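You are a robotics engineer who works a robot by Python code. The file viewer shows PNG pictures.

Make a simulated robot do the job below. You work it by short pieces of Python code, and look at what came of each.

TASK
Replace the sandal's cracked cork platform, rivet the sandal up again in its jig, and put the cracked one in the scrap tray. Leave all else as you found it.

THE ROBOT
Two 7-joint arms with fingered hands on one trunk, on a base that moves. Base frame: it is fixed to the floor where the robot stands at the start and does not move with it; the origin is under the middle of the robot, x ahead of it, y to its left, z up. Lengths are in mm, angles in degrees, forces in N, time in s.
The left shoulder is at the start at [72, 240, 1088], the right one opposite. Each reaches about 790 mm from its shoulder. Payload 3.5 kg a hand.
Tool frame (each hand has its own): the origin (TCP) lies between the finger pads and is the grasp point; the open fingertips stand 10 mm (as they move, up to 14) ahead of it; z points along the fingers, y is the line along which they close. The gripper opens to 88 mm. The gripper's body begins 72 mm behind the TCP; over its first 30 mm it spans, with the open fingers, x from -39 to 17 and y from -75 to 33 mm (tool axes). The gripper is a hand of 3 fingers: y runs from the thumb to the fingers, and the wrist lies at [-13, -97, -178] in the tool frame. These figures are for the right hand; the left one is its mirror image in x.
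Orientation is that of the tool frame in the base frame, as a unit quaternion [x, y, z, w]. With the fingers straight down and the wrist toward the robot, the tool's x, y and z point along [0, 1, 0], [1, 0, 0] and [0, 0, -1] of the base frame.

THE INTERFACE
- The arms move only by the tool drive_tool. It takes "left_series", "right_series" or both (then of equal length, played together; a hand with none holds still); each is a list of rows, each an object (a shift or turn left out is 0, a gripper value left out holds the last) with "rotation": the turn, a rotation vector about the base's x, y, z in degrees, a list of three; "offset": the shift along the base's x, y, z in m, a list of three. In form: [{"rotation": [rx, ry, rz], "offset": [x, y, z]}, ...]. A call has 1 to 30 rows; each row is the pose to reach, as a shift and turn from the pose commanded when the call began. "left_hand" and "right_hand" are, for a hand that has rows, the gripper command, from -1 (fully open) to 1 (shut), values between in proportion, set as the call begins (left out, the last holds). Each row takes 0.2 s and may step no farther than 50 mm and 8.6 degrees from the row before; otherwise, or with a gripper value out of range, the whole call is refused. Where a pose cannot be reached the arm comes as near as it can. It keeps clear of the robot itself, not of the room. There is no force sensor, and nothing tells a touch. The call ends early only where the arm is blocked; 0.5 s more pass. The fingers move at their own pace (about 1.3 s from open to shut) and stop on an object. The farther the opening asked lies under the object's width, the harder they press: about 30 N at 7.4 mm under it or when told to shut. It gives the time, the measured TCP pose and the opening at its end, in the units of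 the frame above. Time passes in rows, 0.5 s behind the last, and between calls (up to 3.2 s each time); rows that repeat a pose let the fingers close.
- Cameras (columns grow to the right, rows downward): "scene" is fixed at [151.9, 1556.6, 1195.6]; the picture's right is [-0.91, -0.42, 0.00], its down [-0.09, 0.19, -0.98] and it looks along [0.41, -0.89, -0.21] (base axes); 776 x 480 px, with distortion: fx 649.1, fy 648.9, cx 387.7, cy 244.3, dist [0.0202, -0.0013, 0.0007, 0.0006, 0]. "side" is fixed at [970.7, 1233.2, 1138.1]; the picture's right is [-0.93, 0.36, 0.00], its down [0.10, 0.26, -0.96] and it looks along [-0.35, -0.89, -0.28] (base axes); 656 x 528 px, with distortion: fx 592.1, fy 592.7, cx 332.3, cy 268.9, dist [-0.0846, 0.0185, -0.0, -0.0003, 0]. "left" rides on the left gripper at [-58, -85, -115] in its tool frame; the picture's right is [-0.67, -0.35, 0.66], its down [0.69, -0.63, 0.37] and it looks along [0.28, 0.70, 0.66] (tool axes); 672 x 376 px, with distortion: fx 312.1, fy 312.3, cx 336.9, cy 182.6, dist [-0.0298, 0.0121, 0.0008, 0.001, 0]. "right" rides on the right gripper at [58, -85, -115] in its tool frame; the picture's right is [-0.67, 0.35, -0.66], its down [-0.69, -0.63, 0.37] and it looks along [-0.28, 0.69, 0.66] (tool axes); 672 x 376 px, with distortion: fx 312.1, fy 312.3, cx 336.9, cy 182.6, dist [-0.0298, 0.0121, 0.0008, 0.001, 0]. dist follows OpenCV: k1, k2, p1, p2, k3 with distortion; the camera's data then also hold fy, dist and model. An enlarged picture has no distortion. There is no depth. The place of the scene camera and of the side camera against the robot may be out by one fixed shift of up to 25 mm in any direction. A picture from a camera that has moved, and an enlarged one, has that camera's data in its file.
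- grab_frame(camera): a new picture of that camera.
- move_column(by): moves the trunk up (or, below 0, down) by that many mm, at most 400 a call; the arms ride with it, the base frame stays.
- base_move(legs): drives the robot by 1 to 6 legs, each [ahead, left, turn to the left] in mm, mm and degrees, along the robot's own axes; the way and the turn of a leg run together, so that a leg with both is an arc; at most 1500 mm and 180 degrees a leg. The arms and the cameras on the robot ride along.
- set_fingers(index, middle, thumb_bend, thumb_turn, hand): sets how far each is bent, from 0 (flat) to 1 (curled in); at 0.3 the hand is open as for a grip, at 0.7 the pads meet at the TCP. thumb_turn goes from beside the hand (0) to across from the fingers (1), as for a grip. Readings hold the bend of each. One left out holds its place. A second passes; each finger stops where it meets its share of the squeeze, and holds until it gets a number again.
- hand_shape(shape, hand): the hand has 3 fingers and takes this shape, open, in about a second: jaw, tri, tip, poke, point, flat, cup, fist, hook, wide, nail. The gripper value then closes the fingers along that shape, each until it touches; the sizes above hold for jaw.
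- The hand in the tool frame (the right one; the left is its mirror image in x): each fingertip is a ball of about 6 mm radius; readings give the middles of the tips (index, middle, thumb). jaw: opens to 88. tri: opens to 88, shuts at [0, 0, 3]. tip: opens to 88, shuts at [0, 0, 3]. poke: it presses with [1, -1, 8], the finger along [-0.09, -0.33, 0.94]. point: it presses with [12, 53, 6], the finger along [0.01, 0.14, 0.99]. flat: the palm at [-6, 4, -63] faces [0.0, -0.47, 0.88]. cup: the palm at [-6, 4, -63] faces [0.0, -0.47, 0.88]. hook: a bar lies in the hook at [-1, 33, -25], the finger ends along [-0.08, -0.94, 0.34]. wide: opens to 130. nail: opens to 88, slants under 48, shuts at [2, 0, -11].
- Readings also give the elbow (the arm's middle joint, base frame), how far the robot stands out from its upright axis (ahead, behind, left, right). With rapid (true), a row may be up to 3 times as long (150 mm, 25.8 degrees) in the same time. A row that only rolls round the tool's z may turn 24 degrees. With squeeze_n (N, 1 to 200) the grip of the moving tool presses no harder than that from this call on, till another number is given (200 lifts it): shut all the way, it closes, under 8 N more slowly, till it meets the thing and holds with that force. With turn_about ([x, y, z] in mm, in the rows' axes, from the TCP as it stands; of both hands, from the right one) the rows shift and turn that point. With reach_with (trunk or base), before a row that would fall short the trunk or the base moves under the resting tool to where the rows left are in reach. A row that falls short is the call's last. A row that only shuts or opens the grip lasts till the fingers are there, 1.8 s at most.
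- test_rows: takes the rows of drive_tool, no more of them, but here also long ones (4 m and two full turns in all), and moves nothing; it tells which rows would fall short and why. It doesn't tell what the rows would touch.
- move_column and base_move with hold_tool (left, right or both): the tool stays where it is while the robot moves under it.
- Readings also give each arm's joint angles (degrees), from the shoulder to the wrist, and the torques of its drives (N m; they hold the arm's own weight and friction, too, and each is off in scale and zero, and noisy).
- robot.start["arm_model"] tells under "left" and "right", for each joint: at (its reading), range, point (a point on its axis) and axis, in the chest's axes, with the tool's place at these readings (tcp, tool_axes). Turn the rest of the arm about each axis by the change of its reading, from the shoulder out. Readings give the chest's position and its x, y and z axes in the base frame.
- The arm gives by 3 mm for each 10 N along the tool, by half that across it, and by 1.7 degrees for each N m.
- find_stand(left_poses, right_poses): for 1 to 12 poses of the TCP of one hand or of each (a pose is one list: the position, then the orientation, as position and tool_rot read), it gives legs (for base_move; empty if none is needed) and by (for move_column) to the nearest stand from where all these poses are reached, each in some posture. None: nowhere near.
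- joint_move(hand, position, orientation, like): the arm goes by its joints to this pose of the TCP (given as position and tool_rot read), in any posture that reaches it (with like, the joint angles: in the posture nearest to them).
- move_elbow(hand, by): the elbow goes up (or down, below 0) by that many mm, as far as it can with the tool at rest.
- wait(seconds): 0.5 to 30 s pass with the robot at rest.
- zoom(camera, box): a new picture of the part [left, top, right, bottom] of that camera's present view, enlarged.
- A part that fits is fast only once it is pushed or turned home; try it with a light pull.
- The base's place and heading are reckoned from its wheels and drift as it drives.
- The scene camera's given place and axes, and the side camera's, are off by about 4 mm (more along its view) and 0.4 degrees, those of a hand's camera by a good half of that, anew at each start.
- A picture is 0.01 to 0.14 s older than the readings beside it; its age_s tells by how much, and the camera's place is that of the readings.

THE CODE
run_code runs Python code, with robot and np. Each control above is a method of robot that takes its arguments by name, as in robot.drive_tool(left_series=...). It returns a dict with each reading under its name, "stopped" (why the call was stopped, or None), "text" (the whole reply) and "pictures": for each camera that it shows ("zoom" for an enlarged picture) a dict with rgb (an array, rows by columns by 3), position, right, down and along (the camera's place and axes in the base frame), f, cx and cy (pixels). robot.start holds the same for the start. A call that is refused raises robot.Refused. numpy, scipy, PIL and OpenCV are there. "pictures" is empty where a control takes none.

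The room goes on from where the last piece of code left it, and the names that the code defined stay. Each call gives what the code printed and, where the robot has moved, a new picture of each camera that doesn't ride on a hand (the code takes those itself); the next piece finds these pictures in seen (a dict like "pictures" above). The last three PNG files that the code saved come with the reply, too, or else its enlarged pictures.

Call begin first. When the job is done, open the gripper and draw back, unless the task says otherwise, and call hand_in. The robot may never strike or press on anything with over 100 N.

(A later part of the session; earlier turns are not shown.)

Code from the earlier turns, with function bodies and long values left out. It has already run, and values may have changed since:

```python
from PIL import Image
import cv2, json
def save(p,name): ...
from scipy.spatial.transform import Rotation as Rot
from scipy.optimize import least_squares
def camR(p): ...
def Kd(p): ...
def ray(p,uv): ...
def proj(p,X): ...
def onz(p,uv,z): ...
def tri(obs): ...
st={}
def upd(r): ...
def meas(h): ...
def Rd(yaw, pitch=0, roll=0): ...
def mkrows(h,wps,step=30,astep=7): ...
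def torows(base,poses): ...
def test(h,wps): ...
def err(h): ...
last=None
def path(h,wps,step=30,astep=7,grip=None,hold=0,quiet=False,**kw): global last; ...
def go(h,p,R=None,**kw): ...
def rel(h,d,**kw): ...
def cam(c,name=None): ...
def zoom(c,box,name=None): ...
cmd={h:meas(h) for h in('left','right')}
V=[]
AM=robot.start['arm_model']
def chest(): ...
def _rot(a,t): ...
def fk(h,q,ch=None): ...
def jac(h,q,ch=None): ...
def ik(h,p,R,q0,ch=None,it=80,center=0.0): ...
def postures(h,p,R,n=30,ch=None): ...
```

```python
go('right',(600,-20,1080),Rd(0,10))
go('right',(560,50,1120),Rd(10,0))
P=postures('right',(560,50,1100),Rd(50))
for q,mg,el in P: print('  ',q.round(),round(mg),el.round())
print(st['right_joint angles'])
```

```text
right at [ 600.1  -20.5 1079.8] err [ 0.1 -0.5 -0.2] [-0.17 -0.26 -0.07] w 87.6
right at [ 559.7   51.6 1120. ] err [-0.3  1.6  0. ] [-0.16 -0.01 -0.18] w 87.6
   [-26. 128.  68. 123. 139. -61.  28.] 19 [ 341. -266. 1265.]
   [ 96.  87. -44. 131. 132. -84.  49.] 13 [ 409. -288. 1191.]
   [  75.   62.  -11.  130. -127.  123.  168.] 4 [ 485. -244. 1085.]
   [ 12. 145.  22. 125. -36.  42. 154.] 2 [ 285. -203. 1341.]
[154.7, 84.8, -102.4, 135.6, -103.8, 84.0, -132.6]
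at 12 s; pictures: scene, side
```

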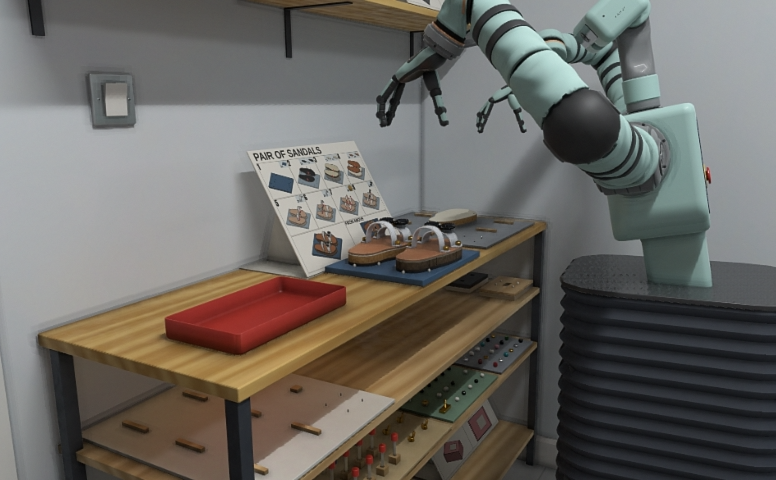

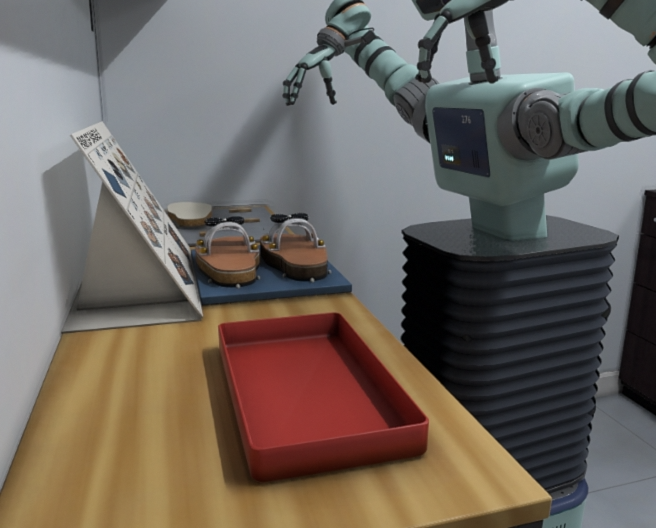

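```python
def jm(h,p,R,like=None):
    a=dict(hand=h,position=[float(x) for x in p],orientation=[float(x) for x in Rot.from_matrix(R).as_quat()])
    if like is not None: a['like']=[float(x) for x in like]
    r=upd(robot.joint_move(**a)); cmd[h]=(np.array(p,float),R); print(r['stopped'],err(h),st[h+'_joint angles'],st[h+'_elbow']); return r
q,e,mg,el=ik('right',np.array([600,100,1100.]),Rd(50),[96,87,-44,131,132,-84,49],center=1); print(q,e,mg,el)
try:
    r=jm('right',(600,100,1100),Rd(50),q)
except robot.Refused as ex: print('refused',ex)
```

```text
[103.51  74.04 -54.23 122.73 124.82 -84.09  52.93] 4.0801461818429953e-13 21.272430823365866 [ 464.44 -245.39 1196.75]
None (array([-0.3,  0.8, -0.7]), array([0.15, 0.07, 0.12])) [104.8, 74.8, -54.3, 123.0, 126.0, -84.1, 53.0] [464.7, -248.1, 1198.3]
at 17 s; pictures: scene, side
```

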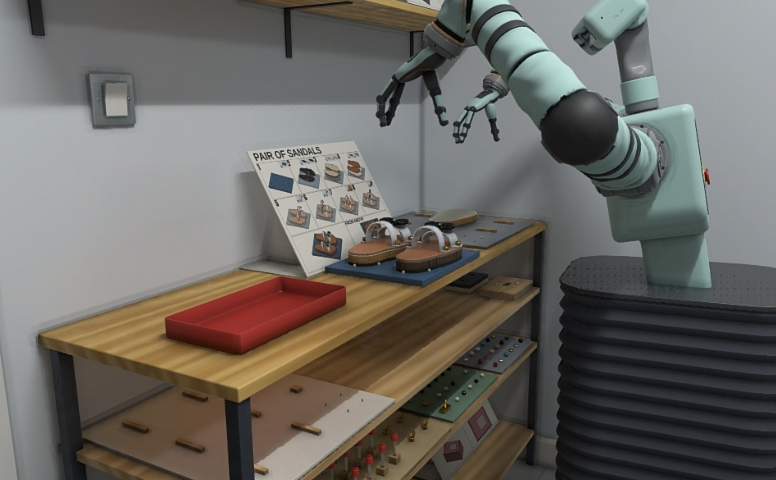

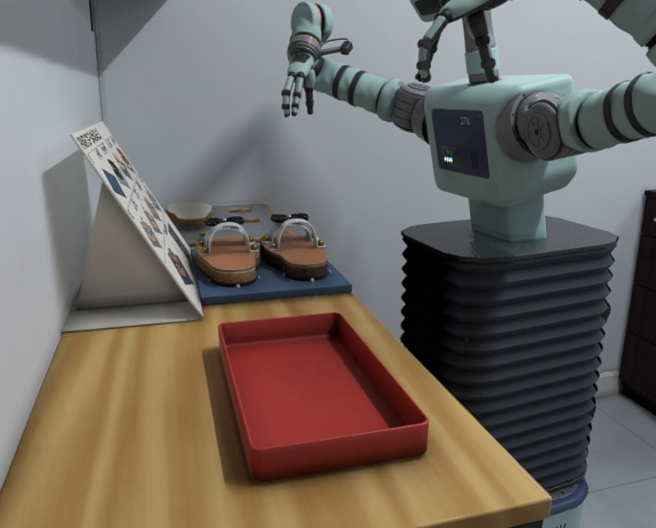

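```python
CT={'right':np.array([58,-85,-115.]),'left':np.array([-58,-85,-115.])}
def camtool(p):
    tp,tR=p['tool']; return tR.T@(np.array(p['position'])-tp), camR(p)@tR
ct,cR=camtool(V[0]); print(ct,cR); print(camtool(V[1])); print(camtool(V[2]))
CR={'right':cR}
pl=cam('left'); print(camtool(pl)); CR['left']=camtool(pl)[1]
def lookpose(h,T,R,d,uv=None):
    if uv is None: uv=(220,140) if h=='right' else (452,140)
    v=np.array([(uv[0]-336.9)/312.1,(uv[1]-182.6)/312.3,1]); v/=np.linalg.norm(v)
    return np.array(T,float)-R@(CT[h]+d*CR[h].T@v)
T=np.array([655,250,865.])
plan=[]
for (y,pi,ro,d) in [(85,0,0,330),(85,25,0,300),(50,10,0,300),(15,15,0,300),(-15,15,0,300),(50,-15,0,380),(110,10,0,300)]:
    R=Rd(y,pi,ro); p=lookpose('right',T,R,d); plan.append((p,R)); print(y,pi,p, test('right',[(p,R)])[:150])
```

```text
[  57.99  -85.38 -115.86] [[-0.67  0.35 -0.66]
 [-0.68 -0.63  0.37]
 [-0.29  0.69  0.66]]
(array([  57.2 ,  -85.45, -116.04]), array([[-0.67,  0.35, -0.66],
       [-0.68, -0.63,  0.37],
       [-0.29,  0.69,  0.66]]))
(array([  57.25,  -84.35, -114.86]), array([[-0.67,  0.35, -0.65],
       [-0.68, -0.63,  0.37],
       [-0.28,  0.69,  0.66]]))
(array([ -58.3,  -85.6, -115.1]), array([[-0.67, -0.35,  0.65],
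       [ 0.69, -0.63,  0.37],
       [ 0.29,  0.69,  0.66]]))
85 0 [ 720.52  129.76 1012.59] every row is in reach
right fingertips at the last pose, as now bent (base frame): [[720.0, 179.0, 1011.0], [734.0, 179.0, 1010.0], [716.0, 80.0, 1012
85 25 [ 725.83  208.97 1017.69] every row is in reach
right fingertips at the last pose, as now bent (base frame): [[725.0, 253.0, 995.0], [739.0, 252.0, 994.0], [722.0, 163.0, 1038.
50 10 [ 664.85  146.4  1003.51] every row is in reach
right fingertips at the last pose, as now bent (base frame): [[692.0, 186.0, 993.0], [703.0, 178.0, 992.0], [633.0, 109.0, 1011.
15 15 [ 615.57  162.68 1009.34] every row is in reach
right fingertips at the last pose, as now bent (base frame): [[660.0, 180.0, 995.0], [664.0, 166.0, 993.0], [569.0, 150.0, 1021.
-15 15 [ 577.19  194.09 1009.34] every row is in reach
right fingertips at the last pose, as now bent (base frame): [[624.0, 187.0, 995.0], [621.0, 173.0, 993.0], [530.0, 207.0, 1021.
50 -15 [ 594.36   55.7  1008.66] every row is in reach
right fingertips at the last pose, as now bent (base frame): [[621.0, 96.0, 1019.0], [633.0, 88.0, 1019.0], [564.0, 19.0, 995.0]
110 10 [ 749.65  206.73 1003.51] every row is in reach
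right fingertips at the last pose, as now bent (base frame): [[729.0, 250.0, 993.0], [741.0, 256.0, 992.0], [766.0, 160.0, 1011.
at 17 s; pictures: scene, side
```

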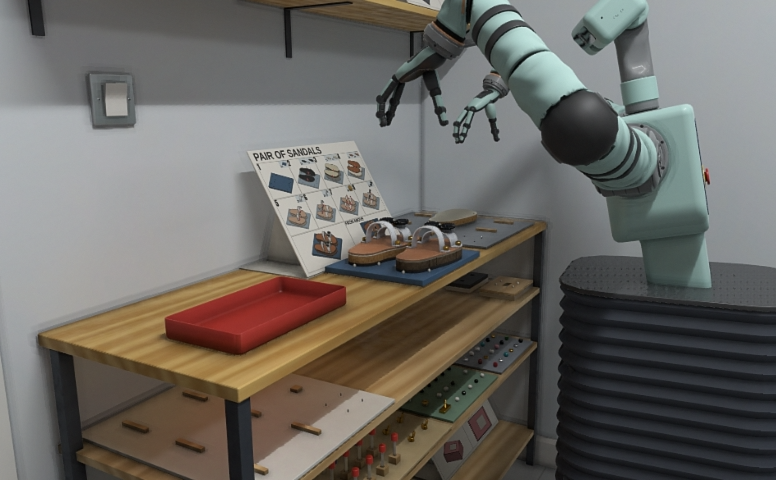

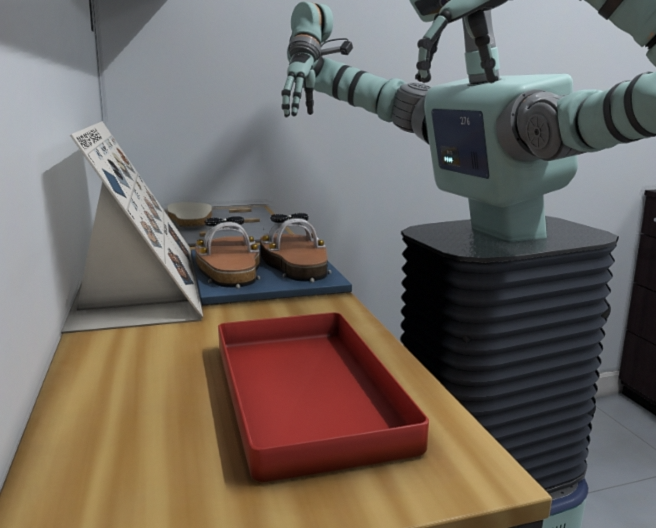

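```python
CV=[];CZ=[]
for i in [5,2,3,4,1,6,0]:
    p,R=plan[i]; go('right',p,R,hold=2)
    CV.append(cam('right')); CZ.append(zoom('right',[70,40,370,240]))
    print(st['right_joint angles'],camtool(CV[-1])[0])
def mosaic(ims,name,cols=2):
    ims=[i['rgb'] if isinstance(i,dict) else i for i in ims]
    H=max(i.shape[0] for i in ims);W=max(i.shape[1] for i in ims);rows=(len(ims)+cols-1)//cols
    M=np.zeros((H*rows,W*cols,3),np.uint8)
    for k,i in enumerate(ims): M[(k//cols)*H:(k//cols)*H+i.shape[0],(k%cols)*W:(k%cols)*W+i.shape[1]]=i
    Image.fromarray(M).save(name)
mosaic(CZ[:4],'a.png');mosaic(CZ[4:],'b.png')
print(CZ[0]['rgb'].shape,CZ[0]['f'],CZ[0]['cx'],CZ[0]['cy'])
```

```text
right at [ 593.8   55.8 1008.1] err [-0.56  0.1  -0.56] [-0.33  0.32  0.03] w 87.3
[73.6, 92.9, -46.6, 140.2, 96.7, -48.2, 39.5] [  57.87  -86.32 -115.96]
right at [ 663.5  147.  1002.2] err [-1.35  0.6  -1.31] [-0.02  0.02 -0.18] w 87.3
[100.5, 56.1, -64.9, 108.1, 115.3, -86.7, 51.7] [  57.61  -84.74 -117.14]
right at [ 615.7  162.8 1009.3] err [ 0.13  0.12 -0.04] [-0.1   0.15 -0.07] w 87.3
[116.7, 53.9, -78.8, 115.9, 118.7, -94.4, 102.5] [  55.71  -85.67 -116.19]
right at [ 577.   194.3 1009.6] err [-0.19  0.21  0.26] [ 0.13 -0.1  -0.1 ] w 87.3
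[132.0, 45.1, -90.5, 117.3, 127.5, -96.9, 142.3] [  57.21  -84.75 -115.09]
right at [ 725.1  208.9 1017.1] err [-0.73 -0.07 -0.59] [-0.09  0.03 -0.17] w 87.3
[106.3, 26.7, -61.6, 62.4, 133.1, -114.2, 12.5] [  57.33  -86.83 -115.89]
right at [ 750.   207.2 1003.4] err [ 0.35  0.47 -0.11] [ 0.11 -0.08  0.01] w 87.3
[99.2, 24.0, -49.1, 52.1, 137.4, -116.6, -20.5] [  58.32  -86.02 -114.61]
right at [ 721.8  129.5 1010.3] err [ 1.28 -0.26 -2.29] [-0.1   0.23 -0.04] w 87.3
[84.7, 46.8, -42.9, 85.6, 130.1, -97.3, -0.2] [  58.24  -86.07 -116.79]
(378, 672, 3) 578.0 557.6 269.7
at 30 s; pictures: scene, side, a.png, b.png
```

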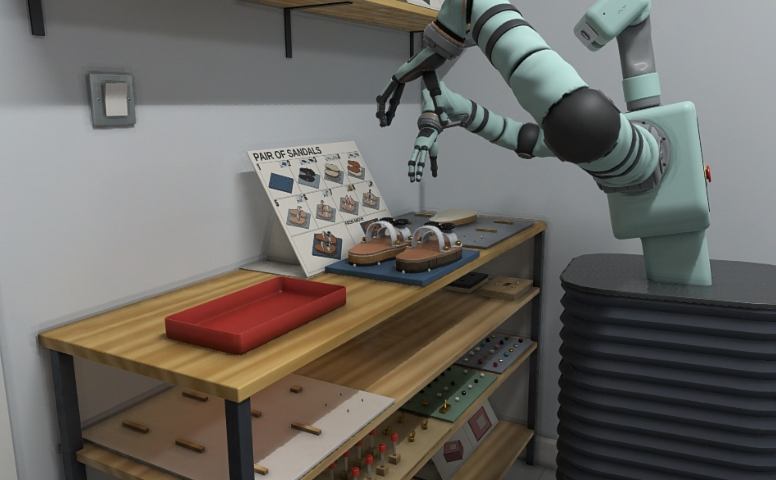

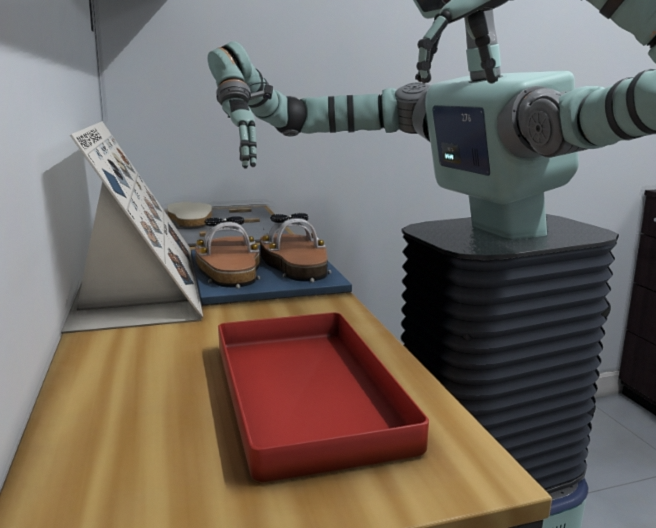

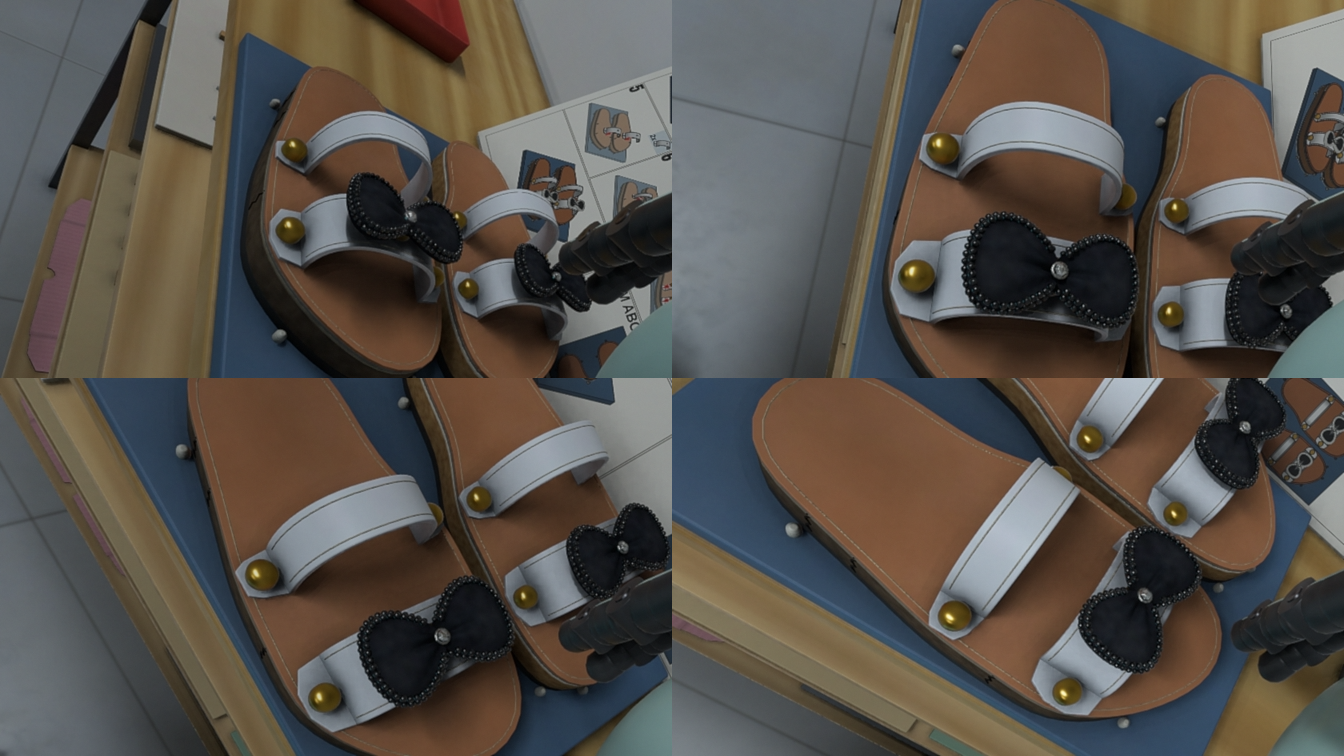

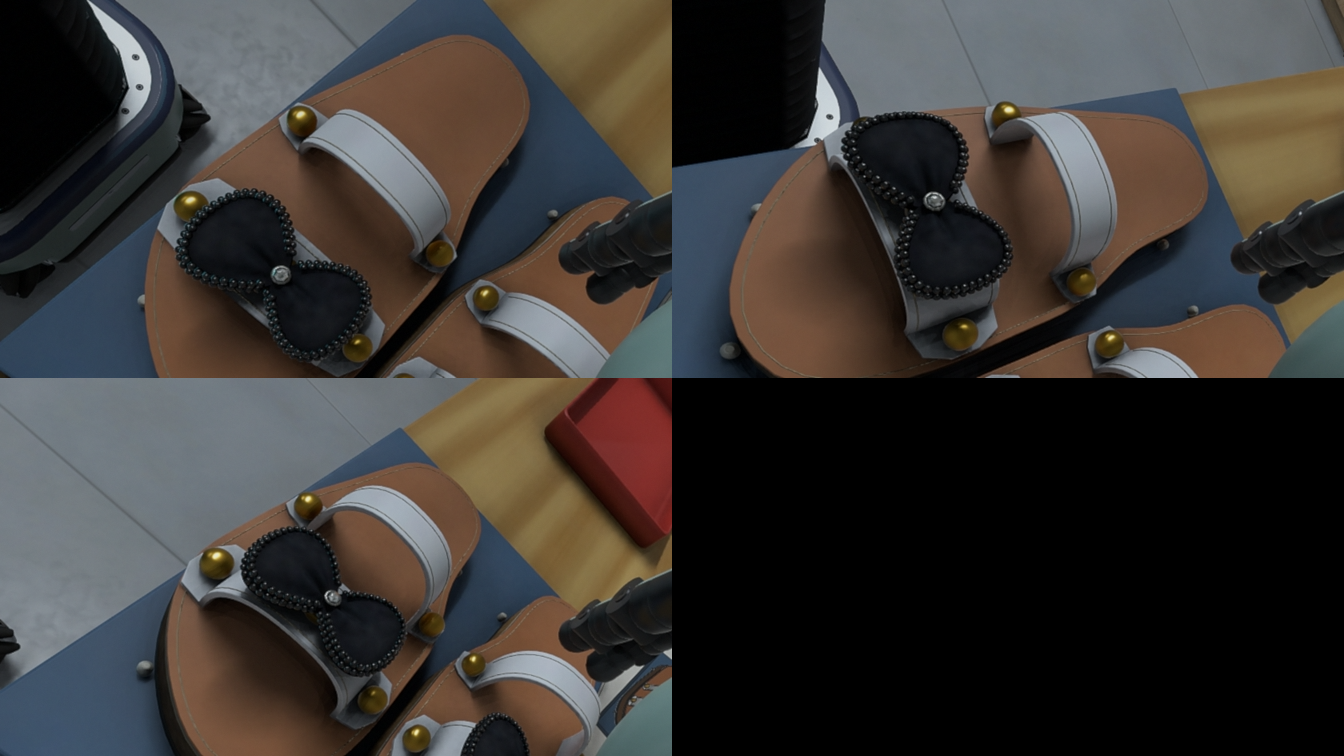

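```python
def goldc(p,uv,rad=26,dbg=False):
    im=p['rgb']; x,y=int(uv[0]),int(uv[1]); x0,y0=max(0,x-rad),max(0,y-rad)
    w=im[y0:y+rad+1,x0:x+rad+1]; w=cv2.resize(w,None,fx=4,fy=4,interpolation=cv2.INTER_CUBIC).astype(float)
    r_,g_,b_=w[...,0],w[...,1],w[...,2]
    m=((g_-b_)>0.30*(r_+8))&(g_>0.62*r_)&(r_>b_+10)
    m=cv2.morphologyEx(m.astype(np.uint8),cv2.MORPH_OPEN,np.ones((7,7),np.uint8))
    n,lab,stt,cen=cv2.connectedComponentsWithStats(m)
    if n<2: return None
    k=1+np.argmax(stt[1:,4]/(1+0.001*((cen[1:]-np.array([x-x0,y-y0])*4)**2).sum(1)))
    h=cv2.convexHull(np.argwhere(lab==k)[:,::-1].astype(np.int32)); M=cv2.moments(h)
    c=np.array([M['m10'],M['m01']])/M['m00']; c=(c+0.5)/4-0.5+[x0,y0]
    if dbg:
        o=np.clip(w,0,255).astype(np.uint8).copy(); cv2.polylines(o,[h],True,(255,0,255),1); return c,np.sqrt(M['m00']/np.pi)/4,o
    return c
obs0=[
{'A':(294,150),'B':(289,230),'F':(468,288),'b1':(411,216),'b2':(556,276),'ph':(275,103),'pt':(280,336),'NL':(246,33)},
{'A':(270,149),'B':(244,276),'E':(504,210),'F':(498,314),'b1':(388,270),'ph':(286,50),'p2':(488,122)},
{'A':(262,197),'B':(324,319),'E':(479,120),'F':(525,218),'b1':(442,258),'b2':(623,169),'ph':(183,73),'p2':(404,25)},
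{'A':(282,238),'B':(397,313),'E':(418,60),'F':(503,135),'b1':(472,217),'b2':(572,49),'ph':(121,152),'pt':(451,345)},
{'A':(302,121),'C':(439,254),'D':(357,347),'E':(486,298),'b1':(281,275),'p2':(552,213)},
{'C':(409,283),'D':(288,334),'E':(437,343),'b1':(262,201),'p2':(521,311),'NL':(506,88)},
{'A':(308,127),'B':(216,185),'D':(373,322),'C':(431,246),'E':(473,286),'F':(416,360),'b1':(333,219),'pt':(145,290),'p2':(502,239),'NL':(403,50)}]
OBS=[];dbg=[]
for p,o in zip(CZ,obs0):
    d={}
    for k,uv in o.items():
        if k in 'ABCDEF':
            c,rr,im=goldc(p,uv,dbg=True); d[k]=c; dbg.append(im)
        else: d[k]=np.array(uv,float)-0.5
    OBS.append((p,d))
mosaic(dbg,'a.png',cols=7)
def corr(p,he):
    q=dict(p); Rc=camR(p); Rn=Rot.from_rotvec(he[3:]).as_matrix()@Rc
    q['position']=np.array(p['position'])+Rc.T@he[:3]; q['right'],q['down'],q['along']=Rn; return q
def ba(OBS,hands=('right',),sp=0.5,sr=0.1,spx=0.6,verbose=True):
    names=sorted({k for p,d in OBS for k in d if sum(k in dd for _,dd in OBS)>1})
    X0=np.array([tri([(p,d[k]) for p,d in OBS if k in d])[0] for k in names])
    nh=len(hands);nv=len(OBS)
    def un(x): return x[:6*nh].reshape(nh,6),x[6*nh:6*nh+6*nv].reshape(nv,6),x[6*nh+6*nv:].reshape(-1,3)
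    def f(x):
        he,pv,X=un(x); res=[]
        for i,(p,d) in enumerate(OBS):
            q=corr(p,he[hands.index(p['hand'])]+pv[i]); ks=[k for k in d if k in names]
            res.append(((proj(q,X[[names.index(k) for k in ks]])-np.array([d[k] for k in ks]))/spx).ravel())
        res+= [(pv[:,:3]/sp).ravel(),(pv[:,3:]/np.radians(sr)).ravel(),(he[:,:3]/2.5).ravel(),(he[:,3:]/np.radians(0.25)).ravel()]
        return np.concatenate(res)
    x0=np.r_[np.zeros(6*nh+6*nv),X0.ravel()]
    s=least_squares(f,x0,loss='soft_l1',x_scale='jac',f_scale=2); he,pv,X=un(s.x)
    C=np.linalg.inv(s.jac.T@s.jac); sd=np.sqrt(np.diag(C)); she,spv,sX=un(sd)
    if verbose:
        for i,h in enumerate(hands): print(h,'he',he[i,:3],np.degrees(he[i,3:]),'sd',she[i,:3],np.degrees(she[i,3:]))
        print('pv rms',pv[:,:3].std(0),np.degrees(pv[:,3:].std(0)),'px rms',np.sqrt(np.mean(s.fun[:-(6*nv+6*nh)]**2))*spx)
        for k,x,sx in zip(names,X,sX): print(k,x,sx)
    return he,pv,dict(zip(names,X))
he,pv,PT=ba(OBS)
```

```text
right he [-0.2  -1.15 -0.91] [ 0.01 -0.05 -0.26] sd [1.21 0.8  2.14] [0.17 0.14 0.18]
pv rms [0.23 0.45 0.37] [0.07 0.06 0.06] px rms 0.34674525512513443
A [620.38 262.29 874.31] [0.51 0.52 1.42]
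B [612.94 203.15 873.36] [0.56 0.55 1.34]
C [708.56 253.59 874.04] [0.66 0.71 1.73]
D [704.41 194.31 873.28] [0.64 0.63 1.54]
E [740.91 250.85 873.13] [0.82 0.58 1.53]
F [733.13 191.44 872.99] [0.8  0.64 1.46]
NL [619.34 407.3  835.58] [0.82 1.63 1.94]
b1 [658.56 199.37 912.95] [0.48 0.51 1.32]
b2 [779.   187.35 912.41] [1.17 0.75 1.52]
p2 [753.62 326.02 839.74] [1.03 1.04 1.94]
ph [630.96 335.83 842.5 ] [0.61 0.94 1.81]
pt [620.28 160.14 840.03] [0.65 0.73 1.38]
at 30 s; pictures: a.png
```

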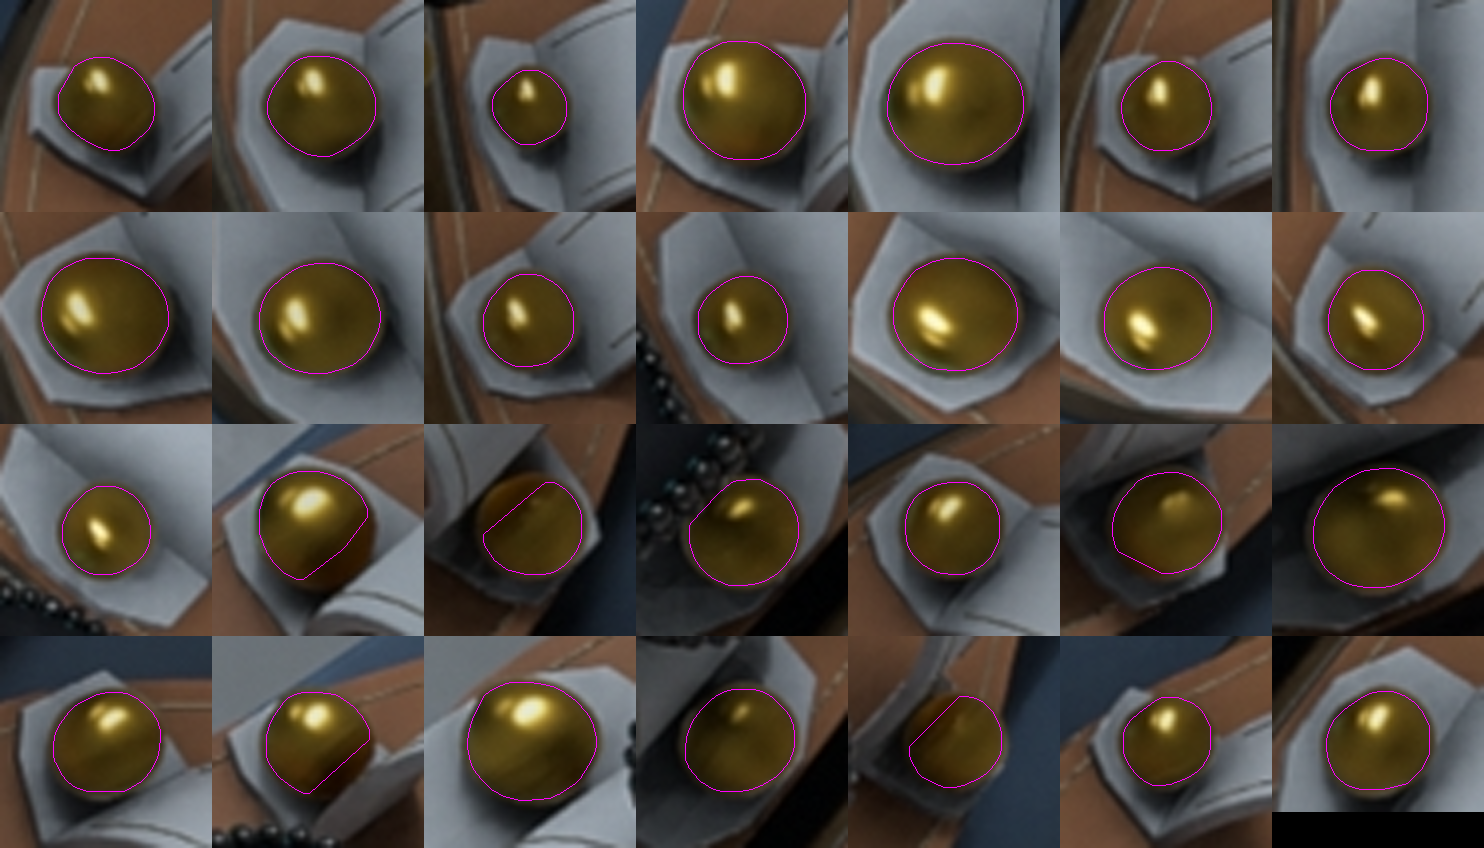

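```python
go('right',(640,-60,1030),Rd(60,0))
planL=[]
for (y,pi,ro,d) in [(-20,10,0,320),(15,15,0,300),(-55,10,0,300),(-95,20,0,300),(-125,10,0,300),(-95,-10,0,360),(-50,-20,0,380)]:
    R=Rd(y,pi,ro); p=lookpose('left',T,R,d); planL.append((p,R)); print(y,pi,p)
print(test('left',planL))
```

```text
right at [ 638.9  -59.6 1031.2] err [-1.1  0.4  1.2] [-0.19  0.17  0.34] w 87.3
-20 10 [ 602.53  348.33 1020.92]
15 15 [ 576.64  305.02 1009.07]
-55 10 [ 672.83  352.54 1003.17]
-95 20 [ 732.39  292.07 1013.88]
-125 10 [ 757.46  268.31 1003.17]
-95 -10 [ 745.22  403.35 1010.23]
-50 -20 [585.7  453.22 990.91]
every row is in reach
left fingertips at the last pose, as now bent (base frame): [[609.0, 411.0, 1008.0], [621.0, 419.0, 1007.0], [553.0, 486.0, 975.0]]
at 33 s; pictures: scene, side
```

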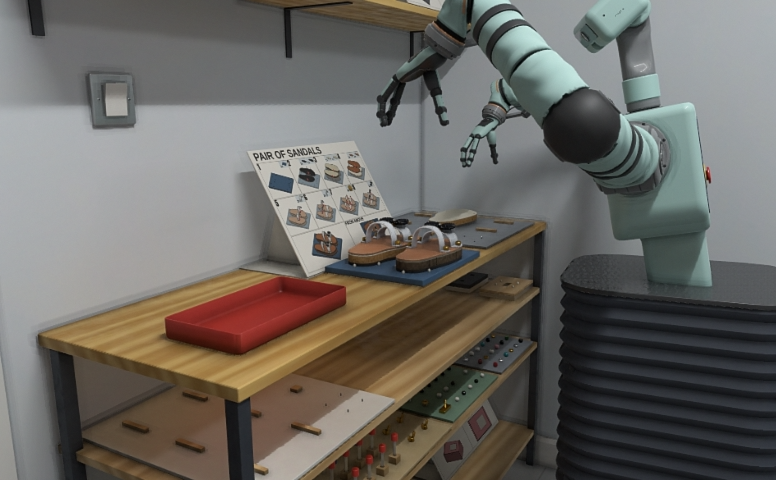

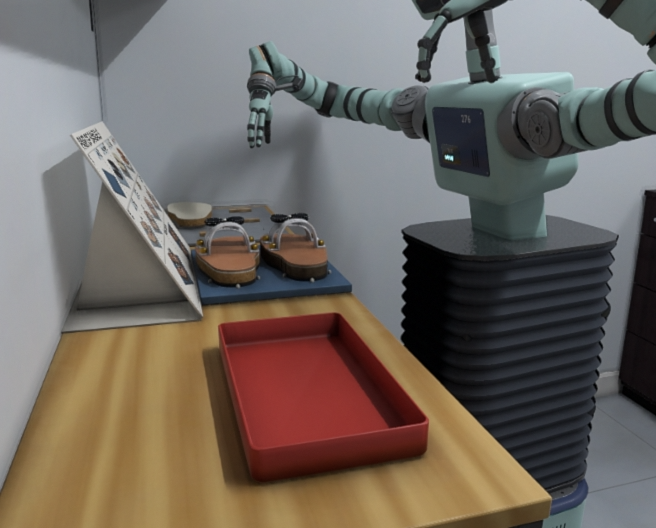

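```python
LV=[];LZ=[]
go('left',(580,450,1080),Rd(-10,5))
for p,R in planL:
    go('left',p,R,hold=2)
    LV.append(cam('left')); LZ.append(zoom('left',[302,40,602,240]))
    print(st['left_joint angles'])
mosaic(LZ[:4],'a.png');mosaic(LZ[4:],'b.png')
```

```text
left at [ 578.4  446.5 1081.7] err [-1.6 -3.5  1.7] [0.15 0.11 0.16] w 87.7
left at [ 600.8  344.8 1023. ] err [-1.73 -3.53  2.08] [0.18 0.26 0.05] w 87.7
[-24.0, 144.6, 53.8, 121.7, 123.9, -58.2, 65.2]
left at [ 584.8  321.3 1016. ] err [ 8.16 16.28  6.93] [ -0.12  -1.8  -14.54] w 87.7
[-50.7, 146.5, 87.0, 122.0, 121.3, -89.3, 107.6]
left at [ 681.3  367.5 1009.4] err [ 8.47 14.96  6.23] [ -1.16  -1.62 -14.64] w 87.7
[-58.5, 145.0, 79.7, 93.2, 146.5, -67.1, -12.3]
STOPPED None time: 41.8
left_position: [684.9, 364.6, 1011.1]
left_tool_rot: [0.984, 0.162, -0.005, -0.075]
left_gripper_width: 87.7
left_shape: jaw
left_bend: [0.3, 0.3, 0.3, 0.97]
left_fingertips: [[-5.8, 49.6, 1.9], [9.0, 50.7, 2.9], [0.0, -50.6, 1.1]]
left_joint angles: [-61.1, 146.4, 82.9, 91.1, 146.6, -70.0, -13.1]
left_joint torques: [11.63, -2.07, 5.25, -2.13, 0.1, 0.12, 0.19]
left_elbow: [445.0, 610.1, 1218.6]
left hand out of reach, approached as far as the arm can: row 1 (row 1: joint 2 at its end (1 is at the shoulder); short by 10.0 mm and 5.0 degrees)
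right_position: [640.4, -59.8, 1029.2]
right_tool_rot: [0.26, 0.966, -0.001, -0.002]
right_gripper_width: 87.3
right_shape: jaw
right_bend: [0.3, 0.3, 0.3, 0.97]
right_fingertips: [[6.1, 48.6, 1.6], [-9.0, 49.7, 3.4], [0.5, -50.3, 0.8]]
right_joint angles: [60.7, 87.8, -26.0, 112.8, 136.3, -84.7, 7.6]
right_joint torques: [7.54, 9.3, 3.86, -1.78, 0.0, 0.25, 0.09]
right_elbow: [382.5, -316.4, 1121.6]
left joints allow a turn about the tool's z of: [0.0, -60.0]
trunk travel left (down, up): [-175.0, 280.0]
robot x, y, heading: [170.8, 198.2, 0.0]
stands out: [554.0, 247.0, 489.0, 582.0]
chest position: [207.7, 198.7, 1095.7]
chest axes: [[0.9782, 0.0009, -0.2074], [-0.0009, 1.0, 0.0004], [0.2074, -0.0003, 0.9782]]
Traceback (most recent call last):
  File "code19", line 5, in <module>
    go('left',p,R,hold=2)
    ~~^^^^^^^^^^^^^^^^^^^
  File "code9", line 49, in go
    def go(h,p,R=None,**kw): return path(h,[(p,R)],**kw)
                                    ~~~~^^^^^^^^^^^^^^^^
  File "code9", line 45, in path
    print('STOPPED',r['stopped'],r['text']); cmd[h]=meas(h); raise RuntimeError('stopped')
                                                             ^^^^^^^^^^^^^^^^^^^^^^^^^^^^^
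RuntimeError: stopped
at 42 s; pictures: scene, side, 082_zoom.png, 085_zoom.png, 088_zoom.png
```

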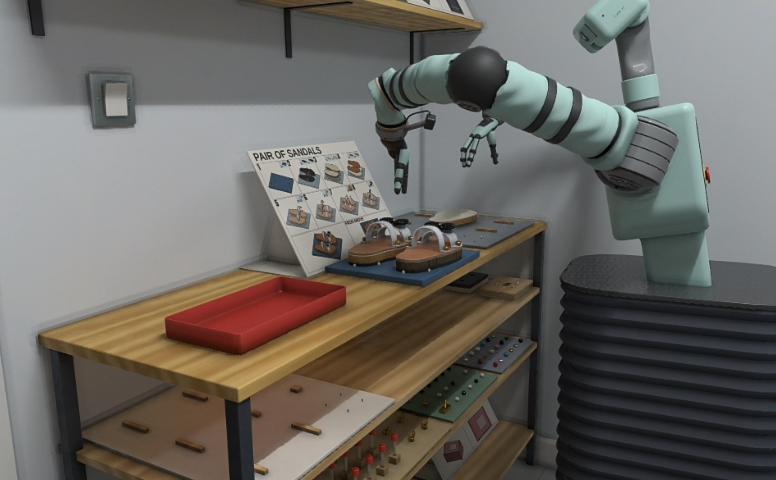

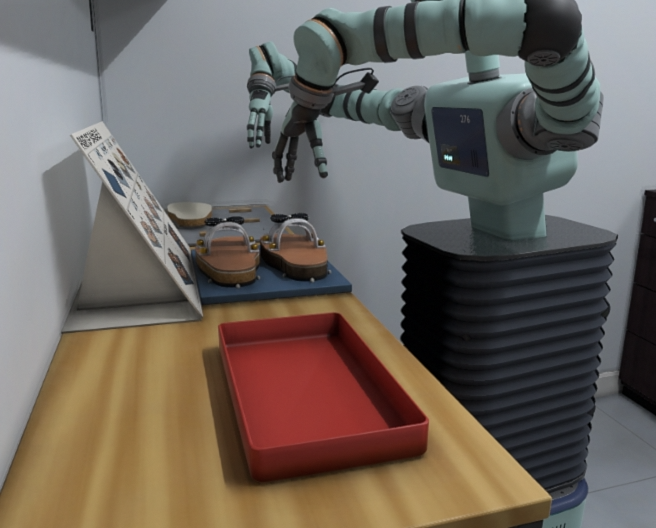

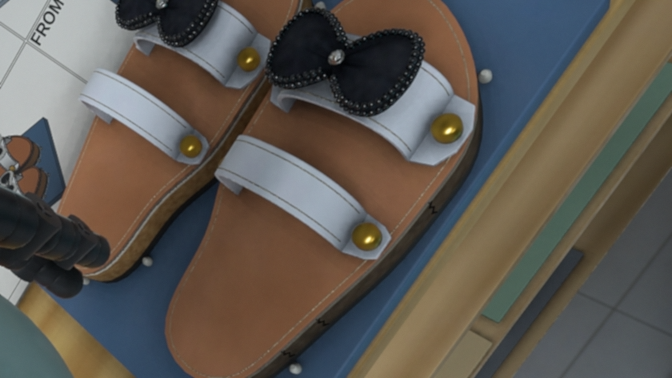

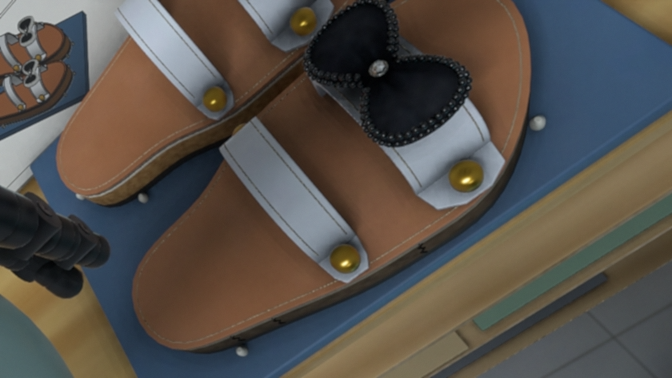

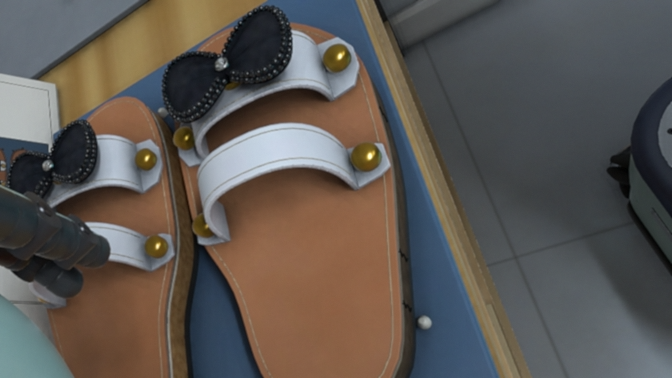

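```python
def path(h,wps,step=30,astep=7,grip=None,hold=0,quiet=False,tol=12,**kw):
    global last
    poses=mkrows(h,wps,step,astep); poses+= [poses[-1]]*hold
    while poses:
        ch,poses=poses[:30],poses[30:]
        a={h+'_series':torows(cmd[h],ch)}
        if grip is not None: a[h+'_hand']=float(grip)
        r=upd(robot.drive_tool(**a,**kw)); last=r
        cmd[h]=ch[-1]
        extra=[l for l in r['text'].split('\n') if not any(l.startswith(k) for k in('time','left_','right_','trunk travel','robot x','stands out','chest '))]
        if extra: print('MSG',extra)
        if r['stopped'] or 'out of reach' in r['text'] or np.linalg.norm(err(h)[0])>tol or np.linalg.norm(err(h)[1])>4:
            print('STOPPED',r['stopped'],err(h),st[h+'_joint angles']); cmd[h]=meas(h); raise RuntimeError('stopped')
    if not quiet:
        e=err(h); print(h,'at',meas(h)[0],'err',e[0],e[1],'w',st[h+'_gripper_width'])
    return r
rel('left',(-30,60,60))
for q,mg,el in postures('left',(640,450,1080),Rd(-55,10)): print('  ',q.round(),round(mg),el.round())
for q,mg,el in postures('left',*planL[3]): print('3  ',q.round(),round(mg),el.round())
for q,mg,el in postures('left',(650,300,900),Rd(-95)): print('w  ',q.round(),round(mg),el.round())
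```

```text
MSG ["left joints allow a turn about the tool's z of: [10.0, -100.0]"]
left at [ 655.4  423.3 1070.1] err [ 0.5 -1.3 -1. ] [ 0.13 -0.09 -0.12] w 87.7
   [103.  90. -65. 108. -90.  91. 143.] 29 [ 399.  687. 1198.]
   [ 91.  87. -50. 108. 143. -97.  22.] 21 [ 410.  689. 1175.]
   [146.  -8. 119. 108.  39. 128.  16.] 15 [ 470.  261. 1262.]
   [ 145.   -8.  118.  108.  -49. -129.  -72.] 15 [ 471.  261. 1262.]
   [-20. 136.  43. 100. -58.  71. 133.] 11 [ 357.  639. 1281.]
   [-38. 131.  67.  99. 153. -78.   1.] 11 [ 368.  658. 1249.]
3   [114.  48. -85.  74. -88.  95. 105.] 56 [ 542.  521. 1199.]
3   [  99.   44.  -58.   74.  140. -114.   -3.] 24 [ 556.  521. 1136.]
3   [135. -19. 123.  74.  46. 129.  16.] 4 [ 478.  225. 1186.]
3   [ 135.  -20.  123.   74.  -41. -129.  -72.] 3 [ 478.  225. 1185.]
3   [ 145.   33. -147.   73. -161.  -71.  -60.] 0 [ 497.  423. 1310.]
w   [ 88.  64. -74. 105. -81.  64. 117.] 39 [ 501.  625. 1109.]
w   [ 66.  53. -42. 104. 125. -90. -12.] 39 [ 495.  613. 1011.]
w   [135. -23. 141. 104.  59. 126. -10.] 0 [ 470.  211. 1168.]
at 43 s; pictures: scene, side
```

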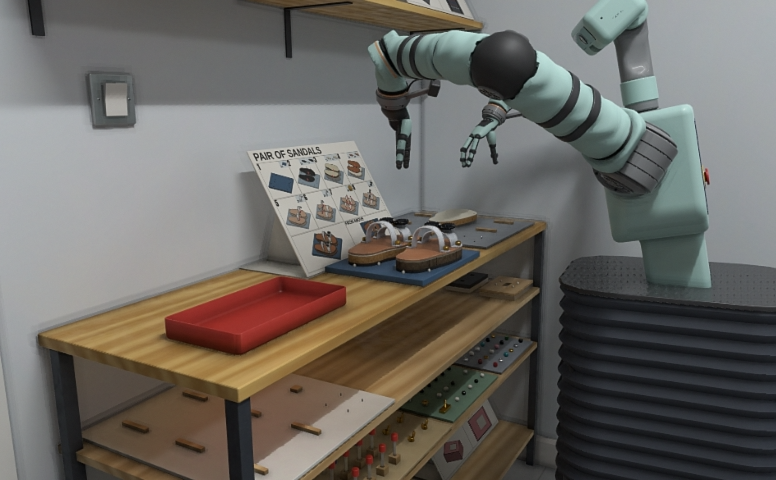

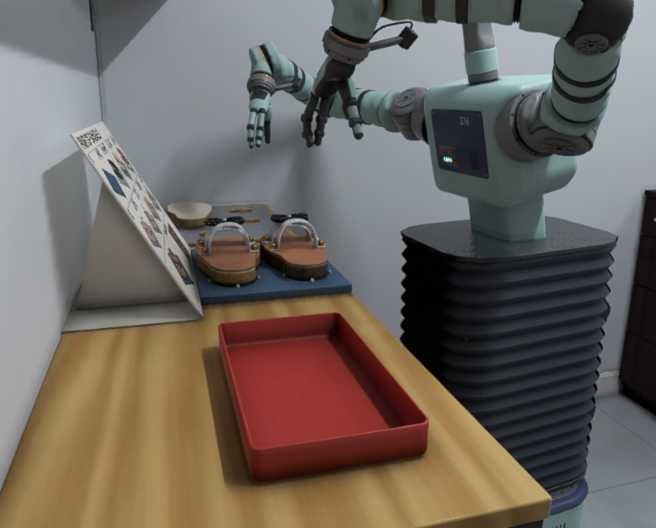

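```python
go('left',(600,520,1090),Rd(-55,10))
q,e,mg,el=ik('left',np.array([600,520,1090.]),Rd(-55,10),[91,87,-50,108,143,-97,22],center=1); print(q,e,mg,el)
jm('left',(600,520,1090),Rd(-55,10),q)
for p,R in [planL[i] for i in (3,4,5,6)]:
    go('left',p,R,hold=2)
    LV.append(cam('left')); LZ.append(zoom('left',[302,40,602,240]))
    print(st['left_joint angles'])
mosaic(LZ[:4],'a.png');mosaic(LZ[4:],'b.png')
```

```text
MSG ["left joints allow a turn about the tool's z of: [10.0, -130.0]"]
left at [ 598.4  520.9 1091.2] err [-1.6  0.9  1.2] [ 0.03  0.24 -0.15] w 87.7
[ 86.69 102.3  -48.55 109.39 152.32 -97.3    9.94] 3.4083983129459055e-13 11.67978092929107 [ 335.66  712.66 1189.65]
None (array([-1.5,  0.4,  1.7]), array([-0.22,  0.26,  0.08])) [80.1, 101.7, -41.4, 109.8, 152.1, -98.3, 11.3] [337.7, 712.3, 1190.8]
MSG ["left joints allow a turn about the tool's z of: [30.0, -170.0]"]
left at [ 732.2  292.9 1013.9] err [-0.19  0.83  0.02] [0.17 0.04 0.12] w 87.7
[99.2, 43.9, -58.0, 75.0, 139.3, -114.2, -2.4]
MSG ["left joints allow a turn about the tool's z of: [10.0, -200.0]"]
left at [ 758.   267.3 1003.6] err [ 0.54 -1.01  0.43] [-0.04 -0.07 -0.17] w 87.7
[99.2, 31.7, -52.3, 51.4, 152.2, -129.6, -32.6]
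MSG ["left joints allow a turn about the tool's z of: [10.0, -190.0]"]
left at [ 745.6  404.4 1009.7] err [ 0.38  1.05 -0.53] [ 0.34 -0.12 -0.17] w 87.7
[79.1, 57.7, -38.3, 70.4, 154.5, -109.8, -26.9]
MSG ["left joints allow a turn about the tool's z of: [70.0, -10.0]"]
left at [585.9 452.7 990.2] err [ 0.2  -0.52 -0.71] [-0.25  0.    0.27] w 87.7
[-10.0, 92.8, 27.6, 131.9, 121.2, -42.1, -5.2]
at 58 s; pictures: scene, side, a.png, b.png
```

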